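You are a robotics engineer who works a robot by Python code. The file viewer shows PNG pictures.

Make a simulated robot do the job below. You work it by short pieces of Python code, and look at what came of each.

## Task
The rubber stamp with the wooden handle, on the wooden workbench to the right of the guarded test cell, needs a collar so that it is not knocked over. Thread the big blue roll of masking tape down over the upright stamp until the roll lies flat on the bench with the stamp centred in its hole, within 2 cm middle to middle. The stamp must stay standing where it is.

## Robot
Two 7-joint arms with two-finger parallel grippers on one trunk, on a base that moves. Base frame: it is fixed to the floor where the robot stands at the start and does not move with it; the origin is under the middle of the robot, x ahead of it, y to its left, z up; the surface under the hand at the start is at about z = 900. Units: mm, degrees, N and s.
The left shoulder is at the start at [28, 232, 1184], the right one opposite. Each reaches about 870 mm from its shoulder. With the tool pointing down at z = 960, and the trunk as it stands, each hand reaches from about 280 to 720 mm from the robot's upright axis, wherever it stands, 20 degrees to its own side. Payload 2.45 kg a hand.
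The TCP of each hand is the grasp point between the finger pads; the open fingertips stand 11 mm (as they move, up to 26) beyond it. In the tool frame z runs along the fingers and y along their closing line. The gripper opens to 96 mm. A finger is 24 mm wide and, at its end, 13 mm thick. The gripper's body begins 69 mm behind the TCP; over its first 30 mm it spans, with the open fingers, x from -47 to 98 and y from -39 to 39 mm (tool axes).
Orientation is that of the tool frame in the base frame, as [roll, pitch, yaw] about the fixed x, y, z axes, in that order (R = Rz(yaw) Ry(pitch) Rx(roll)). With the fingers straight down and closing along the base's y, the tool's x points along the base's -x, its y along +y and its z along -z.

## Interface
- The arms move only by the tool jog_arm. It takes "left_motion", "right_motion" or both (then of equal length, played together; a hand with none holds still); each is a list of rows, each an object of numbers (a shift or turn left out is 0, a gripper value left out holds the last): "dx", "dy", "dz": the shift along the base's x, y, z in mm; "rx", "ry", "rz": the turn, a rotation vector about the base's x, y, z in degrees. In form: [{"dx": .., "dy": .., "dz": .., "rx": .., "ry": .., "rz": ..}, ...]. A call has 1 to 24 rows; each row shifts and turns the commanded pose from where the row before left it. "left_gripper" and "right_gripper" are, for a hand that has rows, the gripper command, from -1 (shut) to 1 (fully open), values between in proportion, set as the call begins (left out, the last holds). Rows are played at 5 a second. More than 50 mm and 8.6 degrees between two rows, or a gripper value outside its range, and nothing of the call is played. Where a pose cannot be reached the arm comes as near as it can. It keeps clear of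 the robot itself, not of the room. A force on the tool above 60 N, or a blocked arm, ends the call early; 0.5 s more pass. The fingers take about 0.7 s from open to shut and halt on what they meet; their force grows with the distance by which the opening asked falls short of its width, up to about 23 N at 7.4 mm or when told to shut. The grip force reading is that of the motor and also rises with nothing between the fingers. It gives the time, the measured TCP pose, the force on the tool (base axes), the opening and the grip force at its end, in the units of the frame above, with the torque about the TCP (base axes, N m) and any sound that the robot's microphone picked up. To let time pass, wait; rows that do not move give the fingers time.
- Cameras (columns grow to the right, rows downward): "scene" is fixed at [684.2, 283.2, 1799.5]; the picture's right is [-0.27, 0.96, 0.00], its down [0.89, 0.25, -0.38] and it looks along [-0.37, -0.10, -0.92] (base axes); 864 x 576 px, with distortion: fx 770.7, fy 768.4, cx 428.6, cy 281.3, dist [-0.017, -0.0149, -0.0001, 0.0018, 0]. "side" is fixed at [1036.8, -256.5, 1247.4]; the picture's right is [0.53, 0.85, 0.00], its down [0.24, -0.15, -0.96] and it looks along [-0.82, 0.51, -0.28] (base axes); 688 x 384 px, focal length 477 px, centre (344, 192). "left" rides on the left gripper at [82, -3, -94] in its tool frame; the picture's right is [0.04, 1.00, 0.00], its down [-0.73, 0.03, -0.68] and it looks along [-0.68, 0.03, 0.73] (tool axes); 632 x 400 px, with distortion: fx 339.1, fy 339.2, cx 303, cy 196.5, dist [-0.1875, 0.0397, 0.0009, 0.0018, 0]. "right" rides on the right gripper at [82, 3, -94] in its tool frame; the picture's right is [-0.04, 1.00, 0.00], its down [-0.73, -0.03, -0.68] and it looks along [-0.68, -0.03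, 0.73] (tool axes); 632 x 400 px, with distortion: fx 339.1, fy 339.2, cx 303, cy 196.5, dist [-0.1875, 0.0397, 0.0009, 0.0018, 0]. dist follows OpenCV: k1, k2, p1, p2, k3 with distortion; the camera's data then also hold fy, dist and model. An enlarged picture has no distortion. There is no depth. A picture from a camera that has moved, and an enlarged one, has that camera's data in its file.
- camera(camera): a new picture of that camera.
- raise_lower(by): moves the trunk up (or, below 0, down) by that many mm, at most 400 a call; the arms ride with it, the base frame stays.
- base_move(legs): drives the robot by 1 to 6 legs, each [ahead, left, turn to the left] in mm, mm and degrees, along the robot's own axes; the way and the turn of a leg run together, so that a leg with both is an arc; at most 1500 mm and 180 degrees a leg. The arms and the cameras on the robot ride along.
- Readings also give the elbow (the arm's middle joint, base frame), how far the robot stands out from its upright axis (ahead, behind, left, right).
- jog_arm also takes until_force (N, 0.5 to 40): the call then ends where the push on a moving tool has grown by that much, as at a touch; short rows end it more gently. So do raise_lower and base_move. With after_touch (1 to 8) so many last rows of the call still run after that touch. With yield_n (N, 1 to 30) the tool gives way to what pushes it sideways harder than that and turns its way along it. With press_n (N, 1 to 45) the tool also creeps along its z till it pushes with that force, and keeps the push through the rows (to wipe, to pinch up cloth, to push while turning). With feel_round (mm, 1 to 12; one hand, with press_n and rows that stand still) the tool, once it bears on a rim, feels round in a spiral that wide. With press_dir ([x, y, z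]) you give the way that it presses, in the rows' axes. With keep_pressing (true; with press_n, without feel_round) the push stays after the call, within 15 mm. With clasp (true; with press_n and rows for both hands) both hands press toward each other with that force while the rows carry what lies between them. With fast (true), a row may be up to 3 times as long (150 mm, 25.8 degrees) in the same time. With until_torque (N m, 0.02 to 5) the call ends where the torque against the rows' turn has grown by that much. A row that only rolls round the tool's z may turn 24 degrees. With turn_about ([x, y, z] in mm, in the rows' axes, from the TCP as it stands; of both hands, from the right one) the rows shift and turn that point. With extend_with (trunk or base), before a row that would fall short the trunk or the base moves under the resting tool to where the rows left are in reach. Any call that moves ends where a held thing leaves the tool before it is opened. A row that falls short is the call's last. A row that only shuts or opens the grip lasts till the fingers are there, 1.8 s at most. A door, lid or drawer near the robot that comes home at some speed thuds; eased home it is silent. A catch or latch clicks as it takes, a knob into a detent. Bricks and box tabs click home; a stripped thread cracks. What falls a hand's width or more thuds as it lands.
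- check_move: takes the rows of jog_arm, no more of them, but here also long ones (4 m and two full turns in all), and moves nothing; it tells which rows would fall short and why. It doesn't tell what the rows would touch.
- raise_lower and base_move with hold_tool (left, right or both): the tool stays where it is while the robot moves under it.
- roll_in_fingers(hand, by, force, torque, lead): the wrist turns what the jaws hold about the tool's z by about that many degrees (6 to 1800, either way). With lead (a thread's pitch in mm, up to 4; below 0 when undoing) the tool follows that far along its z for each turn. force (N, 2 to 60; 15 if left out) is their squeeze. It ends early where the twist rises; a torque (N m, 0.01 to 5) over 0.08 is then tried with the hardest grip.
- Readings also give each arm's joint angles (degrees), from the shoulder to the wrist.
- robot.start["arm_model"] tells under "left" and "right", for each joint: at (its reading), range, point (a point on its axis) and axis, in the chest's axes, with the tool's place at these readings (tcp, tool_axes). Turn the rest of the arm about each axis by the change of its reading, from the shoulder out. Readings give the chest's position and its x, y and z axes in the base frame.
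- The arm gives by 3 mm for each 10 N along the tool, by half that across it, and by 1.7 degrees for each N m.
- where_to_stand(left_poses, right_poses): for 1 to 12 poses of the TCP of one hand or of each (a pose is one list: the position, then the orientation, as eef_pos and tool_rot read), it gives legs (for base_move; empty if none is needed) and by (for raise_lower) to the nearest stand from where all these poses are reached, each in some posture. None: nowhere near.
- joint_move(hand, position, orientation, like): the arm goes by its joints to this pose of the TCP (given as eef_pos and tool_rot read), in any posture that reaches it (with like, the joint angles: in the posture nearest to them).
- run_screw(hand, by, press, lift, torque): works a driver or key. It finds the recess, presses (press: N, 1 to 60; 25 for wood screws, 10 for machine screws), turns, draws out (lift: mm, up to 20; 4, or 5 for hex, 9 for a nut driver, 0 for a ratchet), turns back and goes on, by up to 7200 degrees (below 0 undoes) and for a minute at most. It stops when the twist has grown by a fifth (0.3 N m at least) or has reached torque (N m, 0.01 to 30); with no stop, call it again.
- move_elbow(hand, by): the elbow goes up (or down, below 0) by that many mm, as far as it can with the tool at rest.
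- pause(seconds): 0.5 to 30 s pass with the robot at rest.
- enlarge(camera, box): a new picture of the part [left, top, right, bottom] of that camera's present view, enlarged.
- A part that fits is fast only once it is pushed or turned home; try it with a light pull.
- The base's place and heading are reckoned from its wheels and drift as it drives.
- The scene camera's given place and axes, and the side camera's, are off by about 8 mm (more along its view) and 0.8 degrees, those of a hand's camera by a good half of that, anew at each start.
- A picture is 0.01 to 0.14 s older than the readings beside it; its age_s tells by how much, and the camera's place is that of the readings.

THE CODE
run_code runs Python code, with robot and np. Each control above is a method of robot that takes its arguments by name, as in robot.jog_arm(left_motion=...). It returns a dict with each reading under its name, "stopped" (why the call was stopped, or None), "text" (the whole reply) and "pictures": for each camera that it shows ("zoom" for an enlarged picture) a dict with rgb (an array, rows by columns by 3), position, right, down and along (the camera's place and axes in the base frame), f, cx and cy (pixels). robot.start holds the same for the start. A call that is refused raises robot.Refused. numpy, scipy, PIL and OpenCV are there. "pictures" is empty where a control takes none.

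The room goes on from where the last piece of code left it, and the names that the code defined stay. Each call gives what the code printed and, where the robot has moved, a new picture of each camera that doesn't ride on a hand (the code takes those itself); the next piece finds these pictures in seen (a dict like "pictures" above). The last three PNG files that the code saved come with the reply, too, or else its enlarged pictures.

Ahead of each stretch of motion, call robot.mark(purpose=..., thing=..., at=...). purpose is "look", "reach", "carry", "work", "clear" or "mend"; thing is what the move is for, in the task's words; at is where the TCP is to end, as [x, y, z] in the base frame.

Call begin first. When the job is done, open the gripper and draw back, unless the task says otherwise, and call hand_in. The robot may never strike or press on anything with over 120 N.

Request:
begin()

```text
The code runs in /workdir/runs/start0.
time_s: 0.0
left_eef_pos: [397.7, 470.3, 1178.6]
left_tool_rot: [-180.0, -0.1, -179.9]
left_force: [-0.4, 0.3, -0.7]
left_torque: [0.03, 0.01, 0.02]
left_opening: 96.1
left_finger_force: 0.1
left_joint angles: [-4.3, 123.1, 13.2, 97.8, 123.0, -90.1, 13.8]
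left_elbow: [80.3, 517.0, 1372.2]
right_eef_pos: [451.8, -28.3, 1261.2]
right_tool_rot: [179.9, -0.2, -179.9]
right_force: [0.2, 0.2, 0.3]
right_torque: [0.02, -0.03, 0.02]
right_opening: 95.7
right_finger_force: 0.1
right_joint angles: [118.0, 15.8, -76.6, 79.9, -67.4, 112.8, -108.2]
right_elbow: [331.3, -295.0, 1335.7]
trunk travel left (down, up): [-352.0, 215.0]
robot x, y, heading: [-0.6, -2.4, -0.1]
stands out: [499.0, 293.0, 595.0, 368.0]
chest position: [12.4, 3.7, 1183.3]
chest axes: [[0.9991, -0.0001, -0.0435], [0.0, 1.0, -0.0025], [0.0435, 0.0025, 0.9991]]
at 0 s; pictures: scene, side
```

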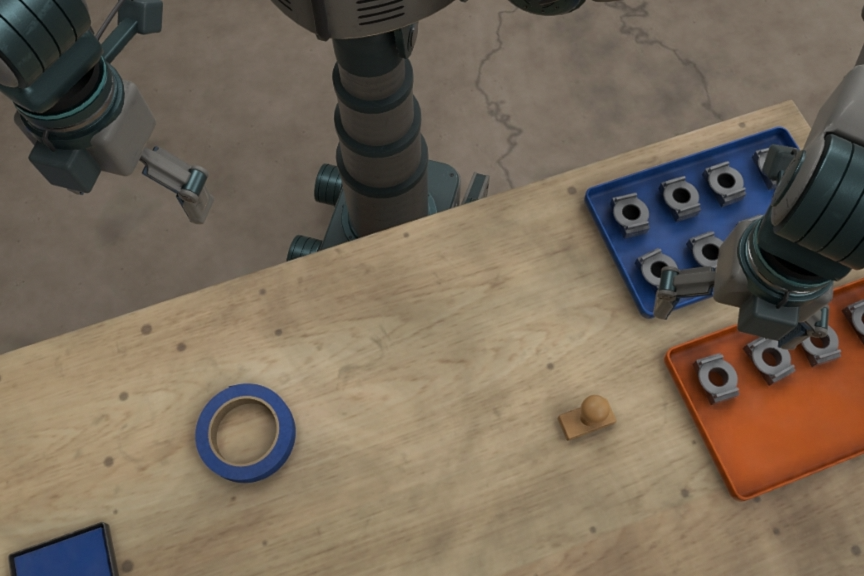

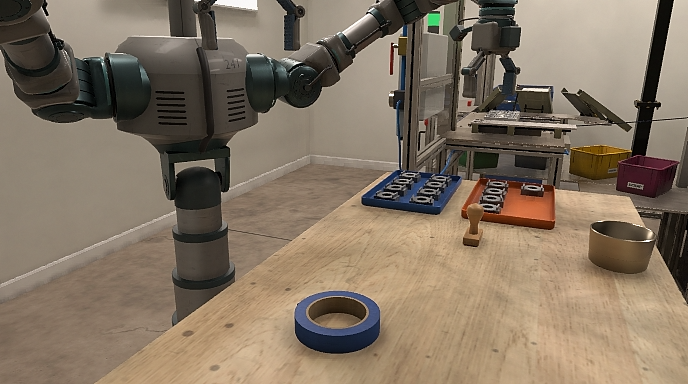

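```python
print(robot.start.keys())
for k,v in robot.start['pictures'].items():
    print(k,{a:b for a,b in v.items() if a!='rgb'})
print(robot.start['arm_model'])
z1=robot.enlarge(camera='scene',box=[170,370,320,500])
z2=robot.enlarge(camera='scene',box=[530,370,650,470])
for z in (z1,z2):
    print({a:b for a,b in z['pictures']['zoom'].items() if a!='rgb'}, z['pictures']['zoom']['rgb'].shape)
```

```text
dict_keys(['stopped', 'text', 'time_s', 'left_eef_pos', 'left_tool_rot', 'left_force', 'left_torque', 'left_opening', 'left_finger_force', 'left_joint angles', 'left_elbow', 'right_eef_pos', 'right_tool_rot', 'right_force', 'right_torque', 'right_opening', 'right_finger_force', 'right_joint angles', 'right_elbow', 'trunk travel left (down, up)', 'robot x, y, heading', 'stands out', 'chest position', 'chest axes', 'pictures', 'arm_model'])
scene {'position': array([ 684.2,  283.2, 1799.5]), 'right': array([-0.2674,  0.9636,  0.    ]), 'down': array([ 0.8912,  0.2473, -0.3803]), 'along': array([-0.3664, -0.1017, -0.9249]), 'f': 770.7, 'cx': 428.6, 'cy': 281.3, 'fy': 768.4, 'dist': array([-0.017 , -0.0149, -0.0001,  0.0018,  0.    ]), 'model': 'radial', 'age_s': 0.049}
right {'position': array([ 369.1,  -25.6, 1354.9]), 'right': array([ 4.080e-02,  9.992e-01, -3.000e-04]), 'down': array([ 0.7348, -0.0297,  0.6777]), 'along': array([ 0.6771, -0.0278, -0.7354]), 'f': 339.1, 'cx': 303.0, 'cy': 196.5, 'fy': 339.2, 'dist': array([-0.1875,  0.0397,  0.0009,  0.0018,  0.    ]), 'model': 'radial', 'age_s': 0.033}
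left {'position': array([ 316. ,  465.3, 1273.3]), 'right': array([-0.0402,  0.9992, -0.0011]), 'down': array([0.7334, 0.0302, 0.6792]), 'along': array([ 0.6786,  0.0265, -0.734 ]), 'f': 339.1, 'cx': 303.0, 'cy': 196.5, 'fy': 339.2, 'dist': array([-0.1875,  0.0397,  0.0009,  0.0018,  0.    ]), 'model': 'radial', 'age_s': 0.035}
side {'position': array([1036.8, -256.5, 1247.4]), 'right': array([0.5268, 0.85  , 0.    ]), 'down': array([ 0.2384, -0.1477, -0.9599]), 'along': array([-0.8159,  0.5056, -0.2804]), 'f': 476.7, 'cx': 344.0, 'cy': 192.0, 'age_s': 0.091}
{'left': {'at': [-4.34, 123.05, 13.21, 97.76, 123.04, -90.06, 13.77], 'range': [[-66.0, 170.0], [-23.0, 147.0], [-147.0, 147.0], [2.0, 144.0], [-164.0, 164.0], [-115.0, 115.0], [-172.0, 172.0]], 'point': [[15.8, 158.5, 1.5], [15.8, 229.5, 1.7], [19.8, 315.6, 57.9], [59.2, 512.9, 192.8], [162.8, 513.6, 214.4], [371.9, 462.6, 224.2], [374.5, 462.8, 169.2]], 'axis': [[0.0001, -1.0, -0.0025], [0.9974, 0.0003, -0.0721], [-0.0392, -0.8368, -0.5461], [0.1689, 0.533, -0.829], [-0.9705, 0.2367, -0.0456], [-0.2362, -0.9716, -0.0151], [-0.0468, -0.0042, 0.9989]], 'slides': [False, False, False, False, False, False, False], 'tcp': [381.6, 463.5, 17.8], 'tool_axes': [[-0.9989, -0.0014, -0.0468], [-0.0016, 1.0, 0.0041], [0.0468, 0.0042, -0.9989]]}, 'right': {'at': [117.98, 15.78, -76.63, 79.93, -67.43, 112.8, -108.24], 'range': [[-66.0, 170.0], [-23.0, 147.0], [-147.0, 147.0], [2.0, 144.0], [-164.0, 164.0], [-115.0, 115.0], [-172.0, 172.0]], 'point': [[15.8, -164.3, 0.7], [15.8, -235.3, 0.6], [103.2, -263.4, 47.3], [310.7, -300.6, 166.3], [362.9, -225.2, 219.3], [421.2, -37.1, 306.6], [423.7, -36.7, 251.6]], 'axis': [[0.0001, -1.0, -0.0025], [0.4722, 0.0022, -0.8815], [0.8483, -0.273, 0.4537], [-0.5148, -0.2246, 0.8274], [0.2704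, 0.8733, 0.4053], [-0.9488, 0.3131, -0.0415], [0.0456, 0.0059, -0.9989]], 'slides': [False, False, False, False, False, False, False], 'tcp': [430.6, -35.9, 100.2], 'tool_axes': [[-0.999, 0.0001, -0.0456], [-0.0001, 1.0, 0.0059], [0.0456, 0.0059, -0.9989]]}}
{'position': array([ 684.2,  283.2, 1799.5]), 'right': array([-0.2674,  0.9636,  0.    ]), 'down': array([ 0.8912,  0.2473, -0.3803]), 'along': array([-0.3664, -0.1017, -0.9249]), 'f': 3376.3, 'cx': 1240.2, 'cy': -390.2, 'age_s': 0.049} (576, 864, 3)
{'position': array([ 684.2,  283.2, 1799.5]), 'right': array([-0.2674,  0.9636,  0.    ]), 'down': array([ 0.8912,  0.2473, -0.3803]), 'along': array([-0.3664, -0.1017, -0.9249]), 'f': 4411.3, 'cx': -492.5, 'cy': -509.3, 'age_s': 0.049} (576, 864, 3)
at 0 s; pictures: 002_zoom.png, 003_zoom.png
```

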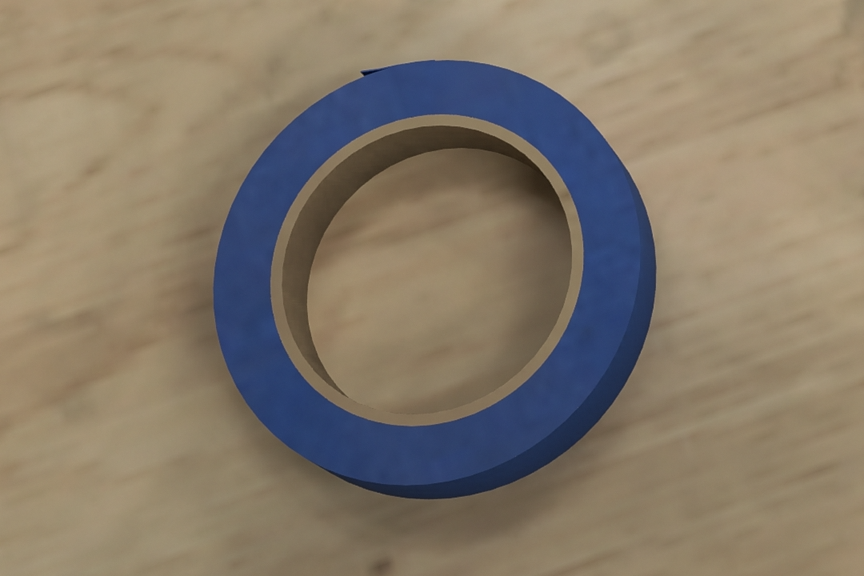

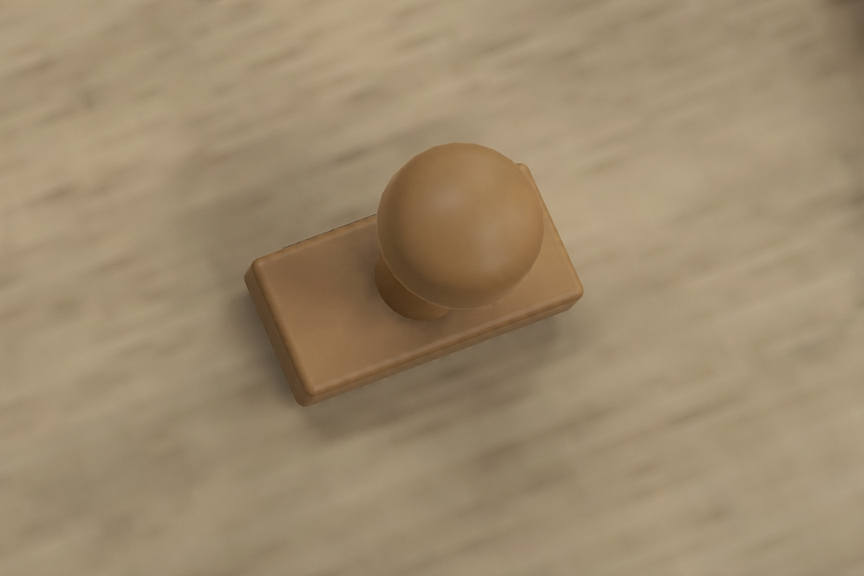

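```python
from PIL import Image
import cv2
z3=robot.enlarge(camera='side',box=[275,275,405,365])
z4=robot.enlarge(camera='side',box=[420,190,530,260])
L0=robot.camera(camera='left')['pictures']['left']
R0=robot.camera(camera='right')['pictures']['right']
Image.fromarray(np.vstack([L0['rgb'],R0['rgb']])).save('hands.png')
Image.fromarray(z3['pictures']['zoom']['rgb']).save('z3.png')
Image.fromarray(z4['pictures']['zoom']['rgb']).save('z4.png')
for z in (z3,z4):
    print({a:b for a,b in z['pictures']['zoom'].items() if a!='rgb'}, z['pictures']['zoom']['rgb'].shape)
```

```text
{'position': array([1036.8, -256.5, 1247.4]), 'right': array([0.5268, 0.85  , 0.    ]), 'down': array([ 0.2384, -0.1477, -0.9599]), 'along': array([-0.8159,  0.5056, -0.2804]), 'f': 2034.0, 'cx': 361.1, 'cy': -354.1, 'age_s': 0.091} (384, 688, 3)
{'position': array([1036.8, -256.5, 1247.4]), 'right': array([0.5268, 0.85  , 0.    ]), 'down': array([ 0.2384, -0.1477, -0.9599]), 'along': array([-0.8159,  0.5056, -0.2804]), 'f': 2615.2, 'cx': -374.6, 'cy': 11.0, 'age_s': 0.091} (384, 688, 3)
at 0 s; pictures: hands.png, z3.png, z4.png
```

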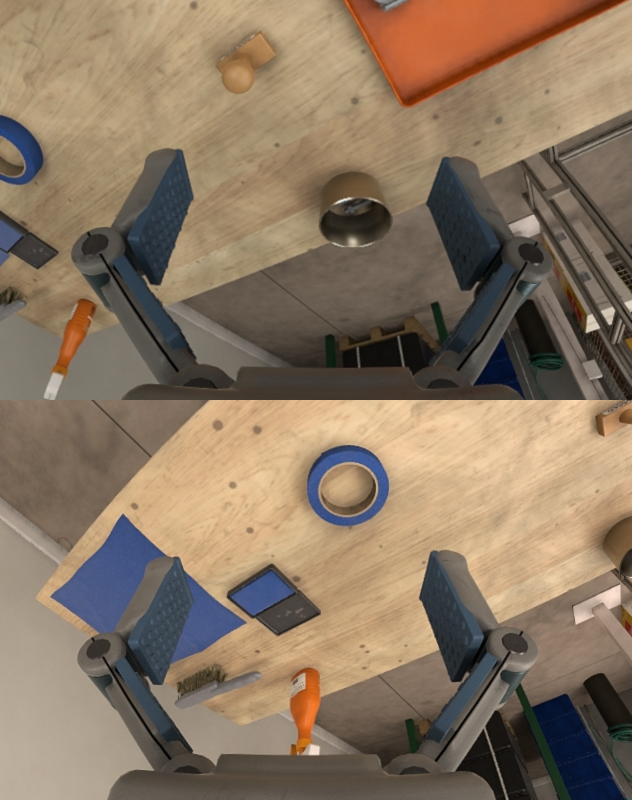

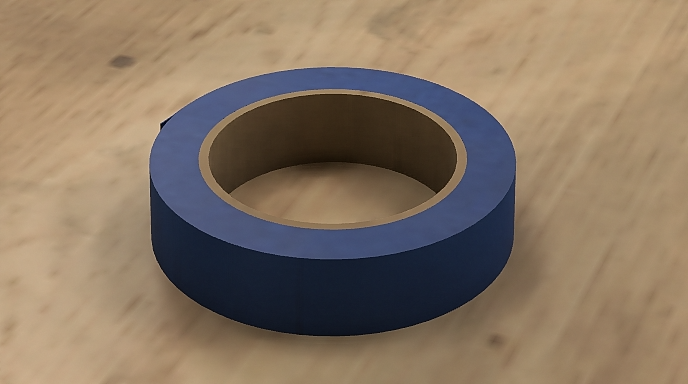

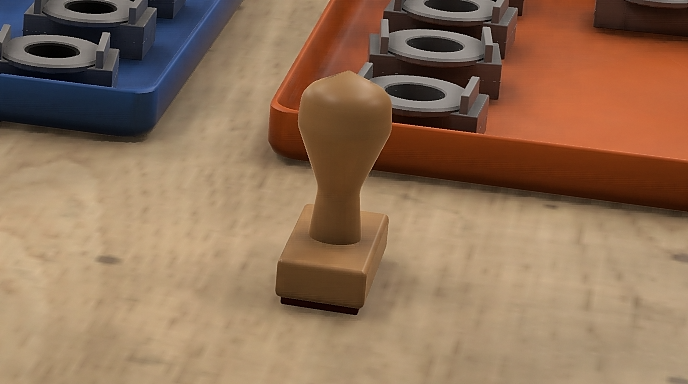

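```python
z5=robot.enlarge(camera='right',box=[285,35,410,135])
z6=robot.enlarge(camera='left',box=[195,20,300,105])
Z={i:z['pictures']['zoom'] for i,z in zip(range(1,7),(z1,z2,z3,z4,z5,z6))}
for i in (5,6):
    print({a:b for a,b in Z[i].items() if a!='rgb'},Z[i]['rgb'].shape)
def ray(p,u,v):
    fx=p['f'];fy=p.get('fy',fx)
    if 'dist' in p:
        K=np.array([[fx,0,p['cx']],[0,fy,p['cy']],[0,0,1.]])
        x,y=cv2.undistortPointsIter(np.array([[[u,v]]],float),K,np.array(p['dist'],float),None,None,(3,100,1e-9))[0,0]
    else:
        x=(u-p['cx'])/fx;y=(v-p['cy'])/fy
    d=x*np.array(p['right'])+y*np.array(p['down'])+np.array(p['along'])
    return np.array(p['position'],float),d/np.linalg.norm(d)
def onz(p,u,v,z):
    o,d=ray(p,u,v);return o+d*(z-o[2])/d[2]
def tri(*obs):
    A=np.zeros((3,3));b=np.zeros(3);rs=[ray(*o) for o in obs]
    for o,d in rs:
        M=np.eye(3)-np.outer(d,d);A+=M;b+=M@o
    X=np.linalg.solve(A,b)
    return X,[round(float(np.linalg.norm(np.cross(X-o,d))),1) for o,d in rs]
def proj(p,X):
    X=np.atleast_2d(X)-np.array(p['position'])
    c=np.stack([X@np.array(p['right']),X@np.array(p['down']),X@np.array(p['along'])],1)
    fx=p['f'];fy=p.get('fy',fx)
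    K=np.array([[fx,0,p['cx']],[0,fy,p['cy']],[0,0,1.]])
    return cv2.projectPoints(c,np.zeros(3),np.zeros(3),K,np.array(p.get('dist',np.zeros(5)),float))[0][:,0]
np.set_printoptions(precision=1,suppress=True)
print(tri((Z[1],427,270),(Z[3],333,157)))
print(tri((Z[2],460,222),(Z[4],345,105)))
```

```text
{'position': array([ 369.1,  -25.6, 1354.9]), 'right': array([ 4.080e-02,  9.992e-01, -3.000e-04]), 'down': array([ 0.7348, -0.0297,  0.6777]), 'along': array([ 0.6771, -0.0278, -0.7354]), 'f': 1212.7, 'cx': 145.9, 'cy': 617.4, 'age_s': 0.033} (396, 632, 3)
{'position': array([ 316. ,  465.3, 1273.3]), 'right': array([-0.0402,  0.9992, -0.0011]), 'down': array([0.7334, 0.0302, 0.6792]), 'along': array([ 0.6786,  0.0265, -0.734 ]), 'f': 1363.7, 'cx': 557.8, 'cy': 769.0, 'age_s': 0.035} (396, 632, 3)
(array([568.9,  29.1, 924. ]), [5.1, 5.1])
(array([446.7, 404.7, 964.5]), [4.9, 4.9])
at 0 s; pictures: 008_zoom.png, 009_zoom.png
```

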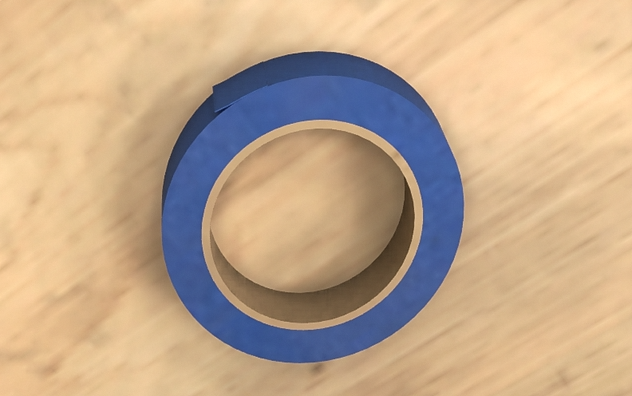

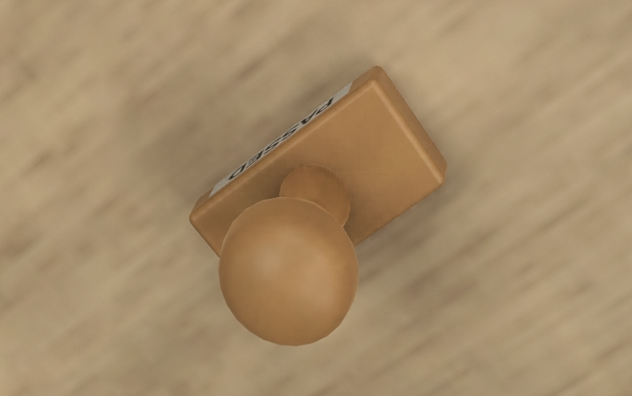

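```python
from scipy.optimize import least_squares
def blue_contours(p):
    im=p['rgb'].astype(int)
    m=((im[...,2]-im[...,0])>5).astype(np.uint8)
    m=cv2.morphologyEx(m,cv2.MORPH_OPEN,np.ones((3,3)))
    cs,h=cv2.findContours(m,cv2.RETR_CCOMP,cv2.CHAIN_APPROX_NONE)
    cs=sorted(cs,key=cv2.contourArea,reverse=True)
    return cs[0][:,0].astype(float),cs[1][:,0].astype(float)
def circ(P):
    A=np.c_[2*P[:,:2],np.ones(len(P))];b=(P[:,:2]**2).sum(1)
    s=np.linalg.lstsq(A,b,rcond=None)[0];r=np.sqrt(s[2]+s[0]**2+s[1]**2)
    return s[:2],round(r,2),round(np.std(np.linalg.norm(P[:,:2]-s[:2],axis=1)),2)
C={i:blue_contours(Z[i]) for i in (1,3,5)}
for z in (915,920,925,930,935):
    print(z,[circ(np.array([onz(Z[i],u,v,z) for u,v in C[i][1][::5]])) for i in (1,3,5)])
print('outer', circ(np.array([onz(Z[1],u,v,927) for u,v in [(213,288),(440,60),(641,250),(412,485),(270,135)]])))
print('inner', circ(np.array([onz(Z[1],u,v,927) for u,v in [(282,282),(440,126),(572,258),(412,414)]])))
for z in (890,895,900,905):
  print('inner bottom',z, circ(np.array([onz(Z[1],u,v,z) for u,v in [(307,305),(462,148),(347,398),(530,163),(365,183)]])))
# side: height of the roll
a=onz(Z[3],333,259,927);print(a)
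for z in (890,895,900,905):print(z,onz(Z[3],333,335,z))
print('knob',tri((Z[2],460,222),(Z[4],345,108),(Z[6],288,271)),tri((Z[2],460,222),(Z[6],288,271)),tri((Z[4],345,108),(Z[6],288,271)))
# corners of the block's top
print('x- y-',tri((Z[2],254,262),(Z[4],279,263),(Z[6],192,219)))
print('x- y+',tri((Z[2],524,165),(Z[4],307,205),(Z[6],377,80)))
print('x+ y+',tri((Z[2],582,291),(Z[4],387,216),(Z[6],443,181)))
print('x+ y-',tri((Z[2],311,394),(Z[4],365,274)))
for z in (915,920):
  for i,pts in ((2,[(254,262),(524,165),(582,291),(311,394)]),(6,[(192,219),(377,80),(443,181)]),(4,[(279,263),(307,205),(387,216),(365,274)])):
    P=np.array([onz(Z[i],u,v,z) for u,v in pts]);print(z,i,P[:,:2].ravel(),(P[0]+P[2])/2)
print('top',tri((Z[2],464,216),(Z[4],348,71),(Z[6],286,279)))
```

```text
915 [(array([570.4,  30.2]), np.float64(40.99), np.float64(0.09)), (array([548.9,  35.2]), np.float64(42.49), np.float64(0.22)), (array([576.5,  28.9]), np.float64(42.19), np.float64(0.13))]
920 [(array([571.1,  31.6]), np.float64(40.75), np.float64(0.09)), (array([556.2,  30.8]), np.float64(41.85), np.float64(0.22)), (array([574.2,  28.3]), np.float64(41.71), np.float64(0.13))]
925 [(array([571.7,  33.1]), np.float64(40.52), np.float64(0.08)), (array([563.6,  26.4]), np.float64(41.21), np.float64(0.22)), (array([571.8,  27.7]), np.float64(41.23), np.float64(0.13))]
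930 [(array([572.4,  34.5]), np.float64(40.29), np.float64(0.08)), (array([570.9,  22. ]), np.float64(40.57), np.float64(0.21)), (array([569.4,  27. ]), np.float64(40.75), np.float64(0.13))]
935 [(array([573. ,  35.9]), np.float64(40.06), np.float64(0.08)), (array([578.2,  17.6]), np.float64(39.93), np.float64(0.21)), (array([567.1,  26.4]), np.float64(40.27), np.float64(0.12))]
outer (array([571.8,  33.4]), np.float64(55.27), np.float64(0.49))
inner (array([572.1,  33.8]), np.float64(37.31), np.float64(0.03))
inner bottom 890 (array([570.8,  31.5]), np.float64(38.57), np.float64(0.18))
inner bottom 895 (array([571.4,  32.9]), np.float64(38.36), np.float64(0.17))
inner bottom 900 (array([572. ,  34.2]), np.float64(38.15), np.float64(0.17))
inner bottom 905 (array([572.7,  35.6]), np.float64(37.93), np.float64(0.17))
[614.3  -3.8 927. ]
890 [598.7   5.4 890. ]
895 [604.8   1.8 895. ]
900 [610.9  -1.9 900. ]
905 [617.1  -5.6 905. ]
knob (array([446.9, 406. , 963.4]), [3.8, 5.8, 2.1]) (array([449.4, 407.8, 961. ]), [0.5, 0.5]) (array([444.9, 405.4, 964.2]), [3.8, 3.8])
x- y- (array([453.4, 373.7, 915.8]), [3.8, 6.4, 2.7])
x- y+ (array([418.4, 423.1, 915.5]), [4.0, 6.5, 2.5])
x+ y+ (array([441.3, 439. , 916. ]), [3.8, 6.3, 2.6])
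x+ y- (array([475.1, 389.8, 915.3]), [5.0, 5.0])
915 2 [456.  376.5 421.7 425.5 444.1 441.5 479.  393. ] [450. 409. 915.]
915 6 [456.  375.1 420.3 425.  443.6 440.7] [449.8 407.9 915. ]
915 4 [447.3 370.9 412.  420.6 435.1 436.6 469.8 388.3] [441.2 403.7 915. ]
920 2 [457.2 376.  423.1 424.7 445.4 440.6 480.2 392.4] [451.3 408.3 920. ]
920 6 [454.  376.3 418.8 425.5 441.9 441. ] [447.9 408.7 920. ]
920 4 [456.2 361.4 421.4 410.4 444.1 426.2 478.3 378.6] [450.2 393.8 920. ]
top (array([446.3, 406.4, 974.5]), [5.5, 6.0, 2.9])
at 0 s; pictures: none, as the robot has not moved
```

```python
g1=robot.enlarge(camera='side',box=[440,10,550,120])['pictures']['zoom']
g2=robot.enlarge(camera='scene',box=[90,110,250,240])['pictures']['zoom']
g3=robot.enlarge(camera='scene',box=[630,220,850,370])['pictures']['zoom']
for g in (g1,g2,g3):print({a:b for a,b in g.items() if a in('f','cx','cy')})
```

```text
{'f': 1664.2, 'cx': -183.1, 'cy': 635.3}
{'f': 3378.5, 'cx': 1572.2, 'cy': 757.9}
{'f': 2935.2, 'cx': -757.1, 'cy': 235.2}
at 0 s; pictures: 010_zoom.png, 011_zoom.png, 012_zoom.png
```

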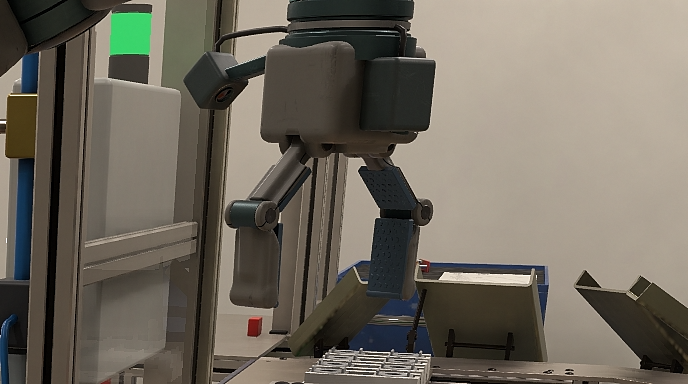

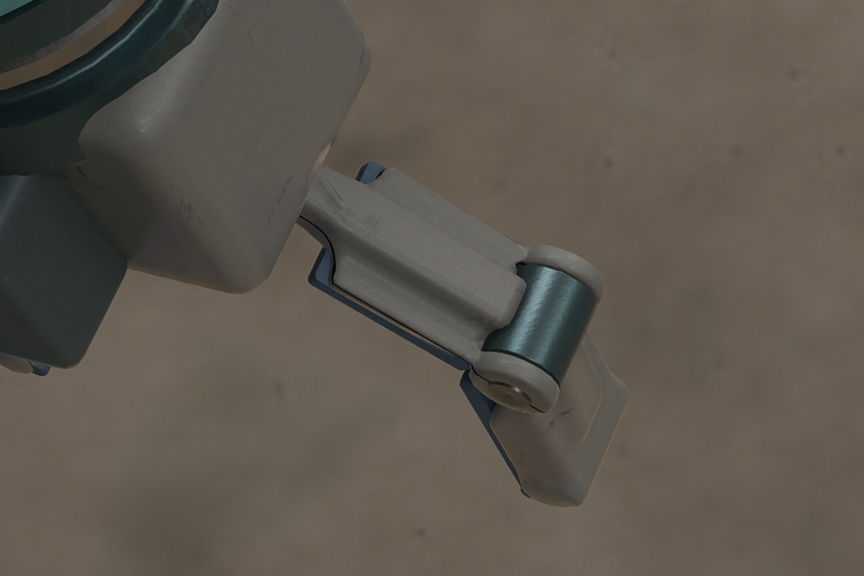

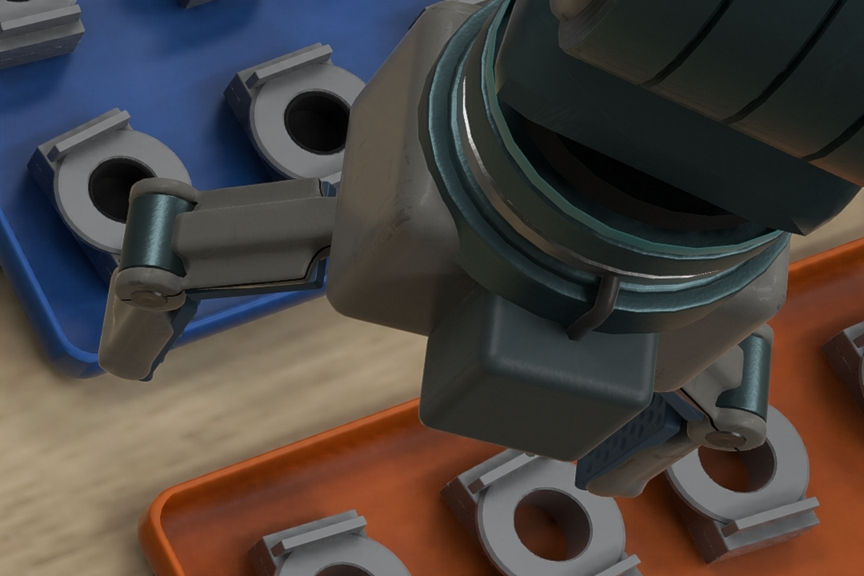

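```python
from scipy.spatial.transform import Rotation as Rot
def Rm(rpy): return Rot.from_euler('xyz',rpy,degrees=True).as_matrix()
S=robot.start
Tp=np.array(S['left_eef_pos']);TR=Rm(S['left_tool_rot'])
def ontool(p,u,v,ax,val,Tp,TR):
    o,d=ray(p,u,v);o=TR.T@(o-Tp);d=TR.T@d
    return o+d*(val-o[ax])/d[ax]
g4=robot.enlarge(camera='left',box=[40,130,260,400])['pictures']['zoom']
print({a:b for a,b in g4.items() if a in('f','cx','cy')})
for n,(u,v) in dict(kL=(96,244),kR=(532,255),kLout=(73,252),kRout=(551,262),padL=(160,283),padR=(465,289),padLtop=(133,258),padLtip=(181,151)).items():
    print(n,ontool(L0,u,v,0,13,Tp,TR))
for n,(u,v) in dict(k1=(268,215),k2=(426,212),tip=(275,306),tip2=(412,296),piv=(303,150)).items():
    print(n,ontool(g1,u,v,0,-13,Tp,TR))
```

```text
{'f': 408.4, 'cx': 503.6, 'cy': 92.9}
kL [ 13.  -58.4 -41.5]
kR [ 13.   62.6 -41.9]
kLout [ 13.  -64.1 -44.8]
kRout [ 13.   67.9 -44.5]
padL [ 13.  -36.5 -52.1]
padR [ 13.   37.7 -52.1]
padLtop [ 13.  -45.9 -45.3]
padLtip [ 13.  -45.5   1.5]
k1 [-13.  -66.8 -36.4]
k2 [-13.   55.5 -35.6]
tip [-13.  -56.6  10. ]
tip2 [-13.   50.8   9.6]
piv [-13.  -45.  -68.4]
at 0 s; pictures: 013_zoom.png
```

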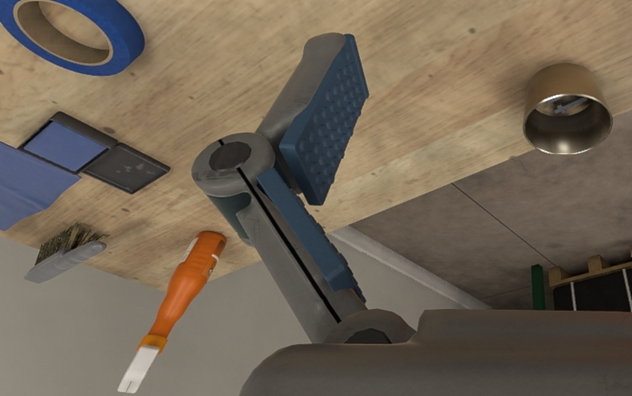

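```python
def Rdown(close_deg):
    a=np.radians(close_deg);y=np.array([np.cos(a),np.sin(a),0]);z=np.array([0,0,-1.]);return np.c_[np.cross(y,z),y,z]
def row(dp,rv=(0,0,0)):
    return dict(zip(('dx','dy','dz','rx','ry','rz'),[float(x) for x in (*dp,*rv)]))
def rv(Ra,Rb): return Rot.from_matrix(Rb@Ra.T).as_rotvec(degrees=True)
def u2(a): return np.array([np.cos(np.radians(a)),np.sin(np.radians(a)),0])
roll=np.array([572,29,0.]);stamp=np.array([449.5,408,0.])
for a in (90,65,35.4):
    P=[Tp,roll+46*u2(a)+[0,0,990],roll+46*u2(a)+[0,0,930],roll+46*u2(a)+[0,0,1000],stamp+50*u2(35.4)+[0,0,1030],stamp+50*u2(35.4)+[0,0,930]]
    Rs=[TR,Rdown(a),Rdown(a),Rdown(a),Rdown(35.4),Rdown(35.4)]
    r=robot.check_move(left_motion=[row(P[i+1]-P[i],rv(Rs[i],Rs[i+1])) for i in range(5)])
    print(a,r['text'])
```

```text
90 left hand would fall short: row 1, 2, 3, 4 (row 1: joint 1, 2 at its end (1 is at the shoulder); short by 112.0 mm and 0.0 degrees; another posture of the arm reaches the last pose; with extend_with the robot looks for a place from which the rows are in reach)
65 left hand would fall short: row 1, 2, 3, 4 (row 1: joint 1, 2 at its end (1 is at the shoulder); short by 127.0 mm and 7.0 degrees; another posture of the arm reaches the last pose; with extend_with the robot looks for a place from which the rows are in reach)
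35.4 left hand would fall short: row 1, 2, 3, 4 (row 1: joint 1, 2 at its end (1 is at the shoulder); short by 151.0 mm and 16.0 degrees; another posture of the arm reaches the last pose; with extend_with the robot looks for a place from which the rows are in reach)
at 0 s; pictures: scene, side
```

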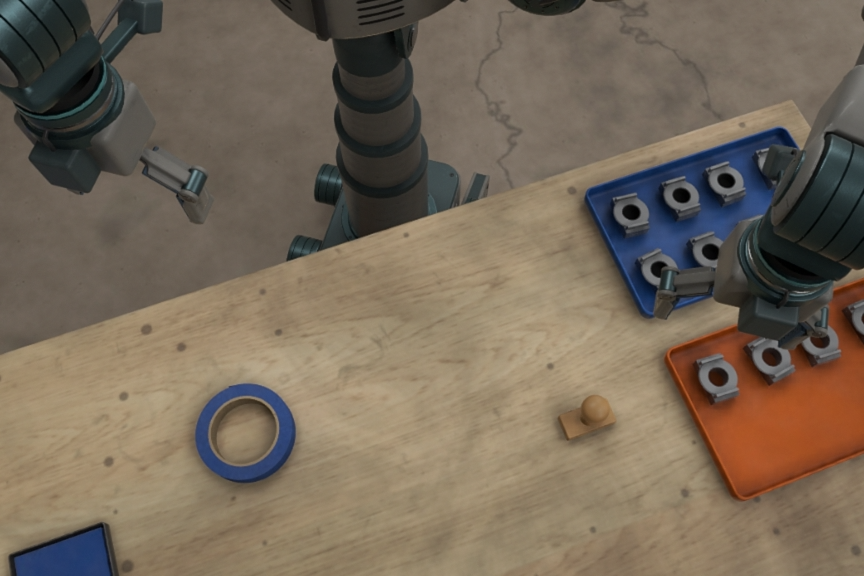

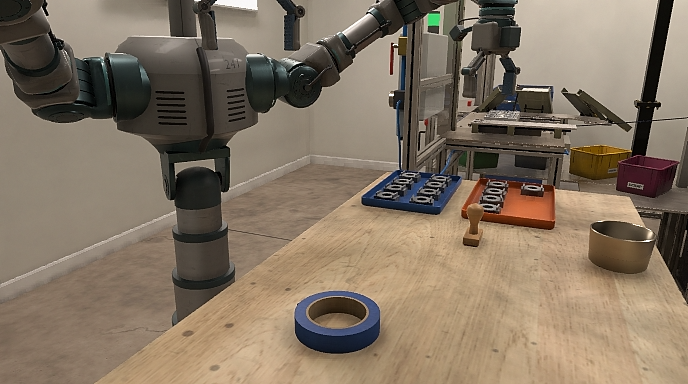

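```python
AM=S['arm_model'];CP=np.array(S['chest position']);CA=np.array(S['chest axes']).T
def fk(h,q):
    m=AM[h];R=np.eye(3);t=np.zeros(3);pts=[]
    for i in range(7):
        p=np.array(m['point'][i]);a=np.array(m['axis'][i]);a=a/np.linalg.norm(a)
        pts.append(R@p+t)
        Ri=Rot.from_rotvec(a*np.radians(q[i]-m['at'][i])).as_matrix()
        t=t+R@(p-Ri@p);R=R@Ri
    pts.append(R@np.array(m['tcp'])+t)
    return np.array(pts)@CA.T+CP, CA@R@np.array(m['tool_axes']).T
q0=np.array(AM['left']['at']);print(fk('left',q0));print(fk('right',AM['right']['at'])[0])
def ik(h,P,R,qi,w=0.0):
    lo,hi=np.array(AM[h]['range']).T
    def f(q):
        p,r=fk(h,q);return np.r_[p[-1]-P,3*rv(r,R),w*(q-qi)]
    s=least_squares(f,np.clip(qi,lo+3.1,hi-3.1),bounds=(lo+3,hi-3));return s.x,np.linalg.norm(s.fun[:6])
rng=np.random.default_rng(0);lo,hi=np.array(AM['left']['range']).T
Pg=roll+46*u2(90)+[0,0,990]
for k in range(25):
    q,e=ik('left',Pg,Rdown(90),rng.uniform(lo,hi),0.01)
    if e<1: print(q,fk('left',q)[0][3])
def rpy(R): return Rot.from_matrix(R).as_euler('xyz',degrees=True)
poses=[[*(roll+46*u2(90)+[0,0,z]),*rpy(Rdown(90))] for z in (1000,930)]+[[*(stamp+50*u2(35.4)+[0,0,z]),*rpy(Rdown(35.4))] for z in (1040,930)]
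poses=[[float(x) for x in p] for p in poses]
print(robot.where_to_stand(left_poses=poses)['text'])
posesR=[[*(roll-46*u2(65)+[0,0,z]),*rpy(Rdown(65))] for z in (1000,930)]+[[*(stamp-50*u2(35.4)+[0,0,z]),*rpy(Rdown(35.4))] for z in (1040,930)]
print(robot.where_to_stand(right_poses=[[float(x) for x in p] for p in posesR])['text'])
```

```text
(array([[  28.3,  162.2, 1183.7],
       [  28.3,  233.2, 1183.7],
       [  34.7,  319.4, 1239.5],
       [  79.9,  517.1, 1372.1],
       [ 184.4,  517.8, 1389.1],
       [ 393.7,  466.8, 1390. ],
       [ 393.9,  466.9, 1334.9],
       [ 394.4,  467.2, 1183.3]]), array([[-1., -0.,  0.],
       [-0.,  1.,  0.],
       [-0.,  0., -1.]]))
[[  28.2 -160.6 1183.7]
 [  28.2 -231.6 1183.8]
 [ 117.6 -259.6 1226.7]
 [ 330.1 -296.5 1336.7]
 [ 384.5 -221.  1387.2]
 [ 446.6  -32.7 1471.4]
 [ 446.7  -32.4 1416.3]
 [ 447.   -32.  1264.8]]
[  85.7   17.9  -76.6   73.2  -99.4   98.9 -126.2] [ 362.6  310.4 1152.3]
[ 101.1   18.  -102.5   73.2  -79.1   83.2 -126.4] [ 360.9  311.  1228.5]
[  73.6   12.6  -55.    73.2   61.7 -112.    49.2] [ 356.3  284.  1091.3]
[  75.5   13.8  -58.6   73.2   65.1 -109.9   50.4] [ 357.8  290.1 1100.9]
[  73.6   12.6  -55.    73.2   61.7 -112.    49.2] [ 356.3  284.  1091.3]
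[  73.6   12.6  -55.    73.2   61.7 -112.    49.2] [ 356.3  284.  1091.3]
[  95.7   18.7  -93.5   73.2  -86.2   88.7 -125.7] [ 362.6  314.5 1201.9]
legs: [[0.0, 0.0, -15.0]]
by: 0.0
legs: [[0.0, 0.0, 60.0]]
by: 0.0
at 0 s; pictures: scene, side
```

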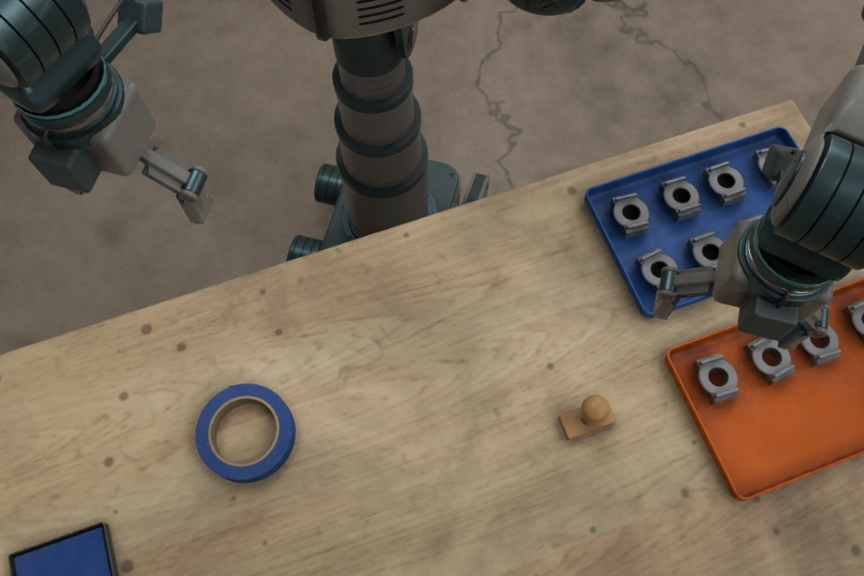

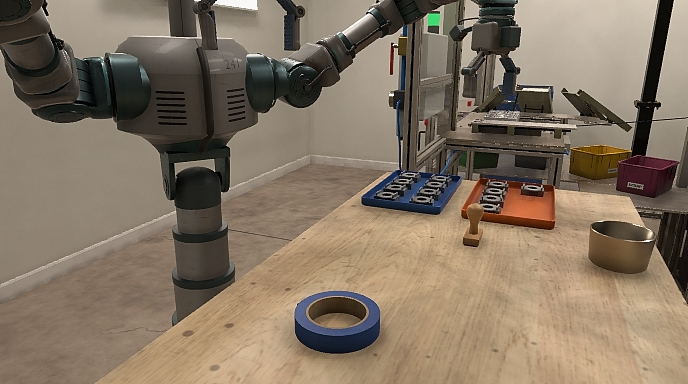

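```python
def Rz(a): return Rot.from_euler('z',a,degrees=True).as_matrix()
def ikc(P,R,qi):
    lo,hi=np.array(AM['left']['range']).T
    def f(q):
        p,r=fk('left',q);m=np.minimum(q-lo,hi-q)
        return np.r_[p[-1]-P,3*rv(r,R),0.02*(q-qi),0.05*np.maximum(0,25-m)]
    s=least_squares(f,np.clip(qi,lo+1.1,hi-1.1),bounds=(lo+1,hi-1));return s.x,np.linalg.norm(s.fun[:6])
for th,sh in ((0,0),(-15,0),(-20,0),(-25,0),(-30,0)):
  for a in (65,):
    q=q0.copy();print('turn',th)
    for P,R in ((roll+46*u2(a)+[0,0,1000],Rdown(a)),(roll+46*u2(a)+[0,0,930],Rdown(a)),(stamp+50*u2(35.4)+[0,0,1040],Rdown(35.4)),(stamp+50*u2(35.4)+[0,0,930],Rdown(35.4))):
        q,e=ikc(Rz(-th)@(P-[0,sh,0]),Rz(-th)@R,q);print('  ',q,round(e,1),Rz(th)@fk('left',q)[0][3])
sc=S['pictures']['scene']
print('bench edge',onz(sc,0,355,900),onz(sc,795,100,900))
print('trays',onz(sc,668,352,920),onz(sc,740,498,920),onz(sc,648,316,920),onz(sc,716,378,930))
print('base',onz(sc,305,245,100),onz(sc,328,180,100),onz(sc,478,185,100))
for a in (90,65):
    print(robot.check_move(left_motion=[row(roll+46*u2(a)+[0,0,990]-Tp,rv(TR,Rdown(a)))])['text'])
```

```text
turn 0
   [-65.  146.   62.2  96.2 105.5 -54.7  31.1] 83.3 [ 310.1  402.8 1286.3]
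   [-65.  146.   53.   99.5 103.2 -43.1  32.5] 100.0 [ 310.4  405.  1282. ]
   [-45.1 121.   39.9  90.4 110.7 -78.8 -34.6] 0.0 [ 186.4  517.3 1297.6]
   [-52.4 125.6  28.5  90.8 112.3 -60.2 -35.1] 0.0 [ 216.2  503.9 1284.3]
turn -15
   [-63.1 146.   55.   85.8 112.8 -72.2  31.9] 0.1 [ 401.2  311.2 1292.1]
   [-65.  146.   47.   89.6 111.1 -58.9  33.2] 12.8 [ 404.9  312.5 1279.3]
   [  1.3 120.7 -17.2 102.1 118.5 -68.2 -37.6] 0.0 [ 196.   499.1 1350.9]
   [-11.6 113.  -15.4 102.6 108.5 -57.3 -32.8] 0.0 [ 227.   511.  1299.5]
turn -20
   [-52.8 144.2  39.2  91.3 120.3 -64.3  30.8] 0.0 [ 405.5  297.5 1330.4]
   [-61.  144.3  39.5  90.9 114.8 -58.1  33.3] 0.0 [ 422.8  290.8 1293. ]
   [ 10.8 126.2 -32.9 105.  122.8 -63.2 -41.1] 0.0 [ 202.   479.9 1374.6]
   [  1.7 116.7 -34.5 105.4 112.1 -52.  -35.2] 0.0 [ 238.6  495.8 1322.5]
turn -25
   [-48.2 137.6  34.7  96.5 118.1 -63.9  33.4] 0.0 [ 416.3  304.4 1333.3]
   [-56.7 137.9  34.7  96.1 112.9 -56.9  35.8] 0.0 [ 434.4  294.5 1299.6]
   [ 19.9 129.7 -45.5 107.3 123.8 -61.4 -43.2] 0.0 [ 204.5  468.6 1383.3]
   [ 13.1 120.  -50.2 107.7 113.9 -48.8 -37.4] 0.0 [ 246.4  483.3 1336. ]
turn -30
   [-42.5 130.8  29.5 101.3 115.3 -64.3  36. ] 0.0 [ 426.2  312.1 1332.1]
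   [-51.4 131.4  29.  100.9 110.5 -56.4  38.3] 0.0 [ 444.6  298.8 1303.2]
   [ 28.5 133.3 -56.6 109.  123.5 -61.  -45. ] 0.0 [ 204.7  459.7 1385.6]
   [ 24.4 123.1 -64.3 109.4 113.9 -47.6 -39.2] 0.0 [ 249.2  474.7 1341.1]
bench edge [ 562.7 -295.9  900. ] [-75.5 605.7 900. ]
trays [347.6 485.2 920. ] [494.7 588.7 920. ] [308.7 454.8 920. ] [367.9 541.6 930. ]
base [  -0.9 -219.3  100. ] [-188.3 -222.6  100. ] [-275.2  145.7  100. ]
left hand would fall short: row 1 (row 1: joint 1, 2 at its end (1 is at the shoulder); short by 112.0 mm and 0.0 degrees; another posture of the arm reaches the last pose; with extend_with the robot looks for a place from which the rows are in reach)
left hand would fall short: row 1 (row 1: joint 1, 2 at its end (1 is at the shoulder); short by 127.0 mm and 7.0 degrees; another posture of the arm reaches the last pose; with extend_with the robot looks for a place from which the rows are in reach)
at 0 s; pictures: scene, side
```

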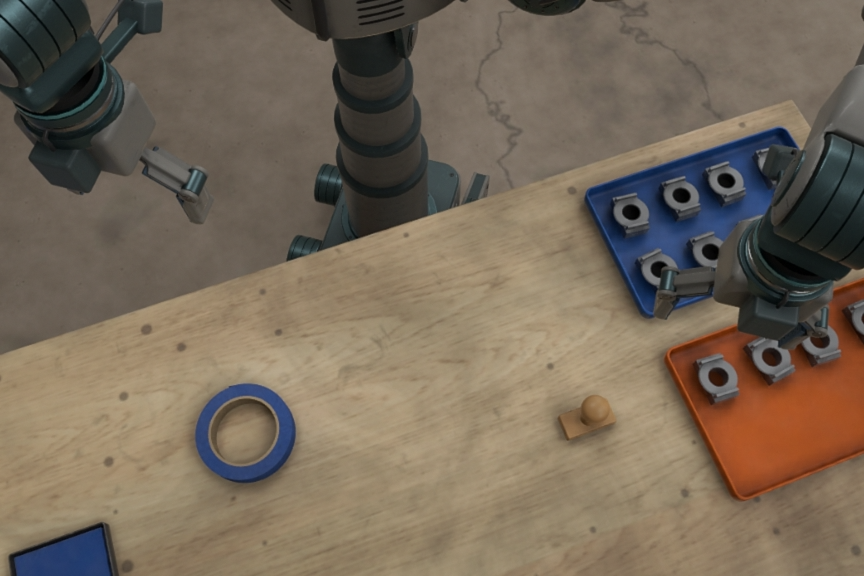

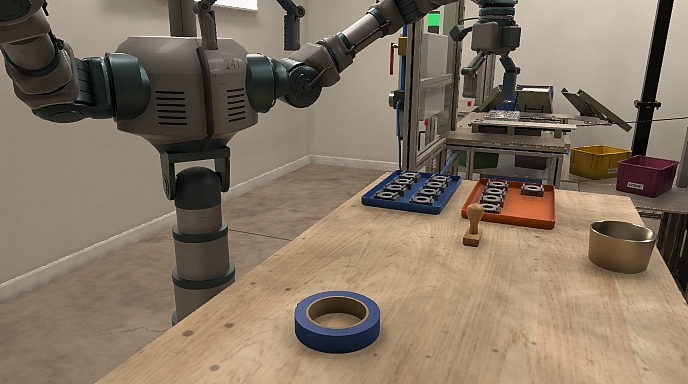

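```python
A=65
G=roll+46*u2(A)+[0,0,931]
robot.mark(purpose='reach',thing='big blue roll of masking tape',at=[float(x) for x in G])
r=robot.base_move(legs=[[0,0,-25]])
print(r['text'])
L1=robot.camera(camera='left')['pictures']['left']
Image.fromarray(L1['rgb']).save('l1.png')
P=[np.array(r['left_eef_pos']),roll+46*u2(A)+[0,0,990],G,roll+46*u2(A)+[0,0,1000],stamp+50*u2(35.4)+[0,0,1030],stamp+50*u2(35.4)+[0,0,930]]
Rs=[Rm(r['left_tool_rot']),Rdown(A),Rdown(A),Rdown(A),Rdown(35.4),Rdown(35.4)]
print(robot.check_move(left_motion=[row(P[i+1]-P[i],rv(Rs[i],Rs[i+1])) for i in range(5)])['text'])
print(proj(L1,[roll+[0,0,925],stamp+[0,0,961]]))
```

```text
time_s: 1.9
left_eef_pos: [565.9, 244.7, 1179.8]
left_tool_rot: [-180.0, -0.2, 153.8]
left_force: [0.5, 0.6, 0.2]
left_torque: [0.02, -0.04, 0.03]
left_opening: 96.1
left_finger_force: 0.1
left_joint angles: [-4.4, 123.0, 13.2, 97.6, 123.1, -90.1, 13.6]
left_elbow: [299.1, 425.6, 1372.2]
right_eef_pos: [391.1, -226.8, 1263.0]
right_tool_rot: [-180.0, 0.0, 153.6]
right_force: [1.1, -0.4, 0.0]
right_torque: [-0.03, -0.01, 0.02]
right_opening: 95.7
right_finger_force: 0.0
right_joint angles: [118.0, 15.6, -76.7, 79.9, -67.4, 112.8, -108.2]
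right_elbow: [163.9, -412.3, 1338.6]
trunk travel left (down, up): [-352.0, 215.0]
robot x, y, heading: [-0.6, 0.7, -25.9]
stands out: [499.0, 301.0, 595.0, 367.0]
chest position: [13.2, -2.2, 1183.4]
chest axes: [[0.8953, -0.4434, -0.0434], [0.4437, 0.8962, -0.0026], [0.0401, -0.0169, 0.9991]]
every row is in reach
[[ 139.9  104.9]
 [ 470.7 -251. ]]
at 2 s; pictures: scene, side, l1.png
```

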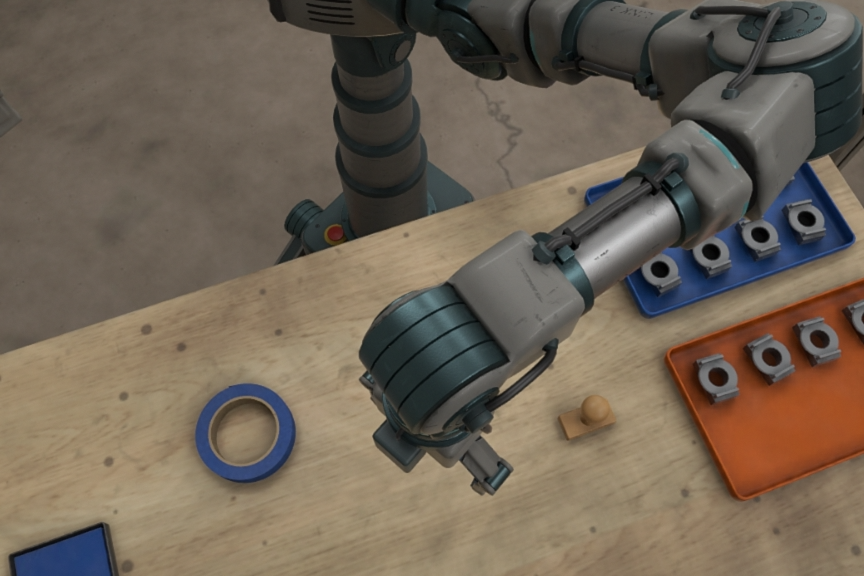

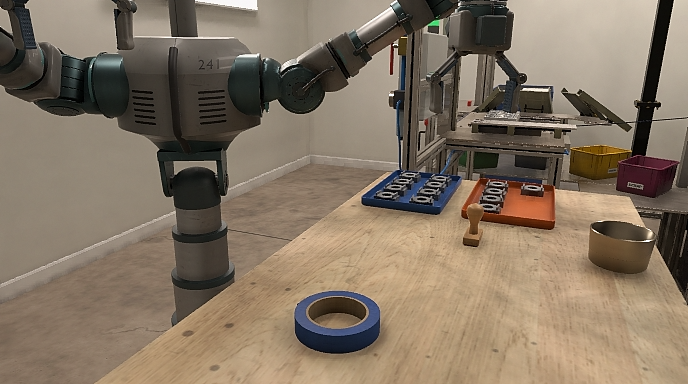

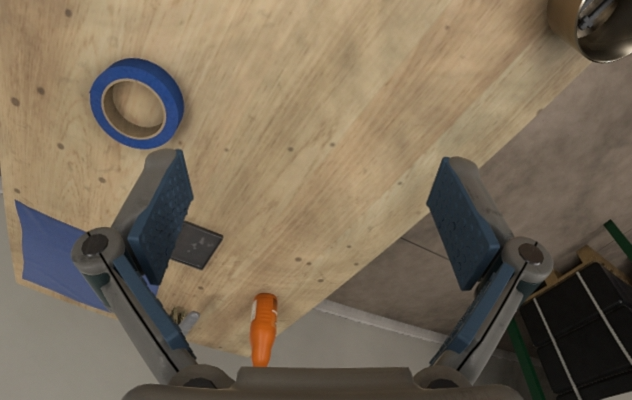

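```python
Z[7]=robot.enlarge(camera='left',box=[75,48,200,158])['pictures']['zoom']
C[7]=blue_contours(Z[7])
for z in (920,925,930):print(z,circ(np.array([onz(Z[7],u,v,z) for u,v in C[7][1][::5]])))
def line(r,P,R,step=40,ang=7,ease=True):
    dp=np.array(P)-np.array(r['left_eef_pos']);w=rv(Rm(r['left_tool_rot']),R)
    n=int(max(1,np.ceil(np.linalg.norm(dp)/step),np.ceil(np.linalg.norm(w)/ang)))
    f=np.ones(n)
    if ease and n>1: f=np.r_[0.5,np.ones(n-1),0.5]
    f/=f.sum()
    return [row(dp*k,w*k) for k in f]
def grip(mm): return mm/48-1
def show(r): print({k:r[k] for k in ('stopped','time_s','left_eef_pos','left_tool_rot','left_force','left_torque','left_opening','left_finger_force','left_joint angles')})
c=np.r_[circ(np.array([onz(Z[7],u,v,925) for u,v in C[7][1][::5]]))[0],0]
c=(c+roll)/2
r=robot.jog_arm(left_motion=line(r,c+46*u2(A)+[0,0,985],Rdown(A)),left_gripper=grip(44))
show(r)
L2=robot.camera(camera='left')['pictures']['left']
Image.fromarray(L2['rgb']).save('l2.png')
```

```text
920 (array([575. ,  12.2]), np.float64(42.41), np.float64(0.13))
925 (array([573.8,  16. ]), np.float64(41.81), np.float64(0.13))
930 (array([572.6,  19.7]), np.float64(41.21), np.float64(0.12))
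{'stopped': None, 'time_s': 4.7, 'left_eef_pos': [590.6, 63.7, 987.6], 'left_tool_rot': [-180.0, -0.1, 154.8], 'left_force': [-0.2, -0.5, 0.1], 'left_torque': [0.0, -0.03, -0.04], 'left_opening': 43.6, 'left_finger_force': 0.1, 'left_joint angles': [-47.0, 137.4, 32.0, 98.9, 117.8, -61.3, 35.0]}
at 5 s; pictures: scene, side, l2.png
```

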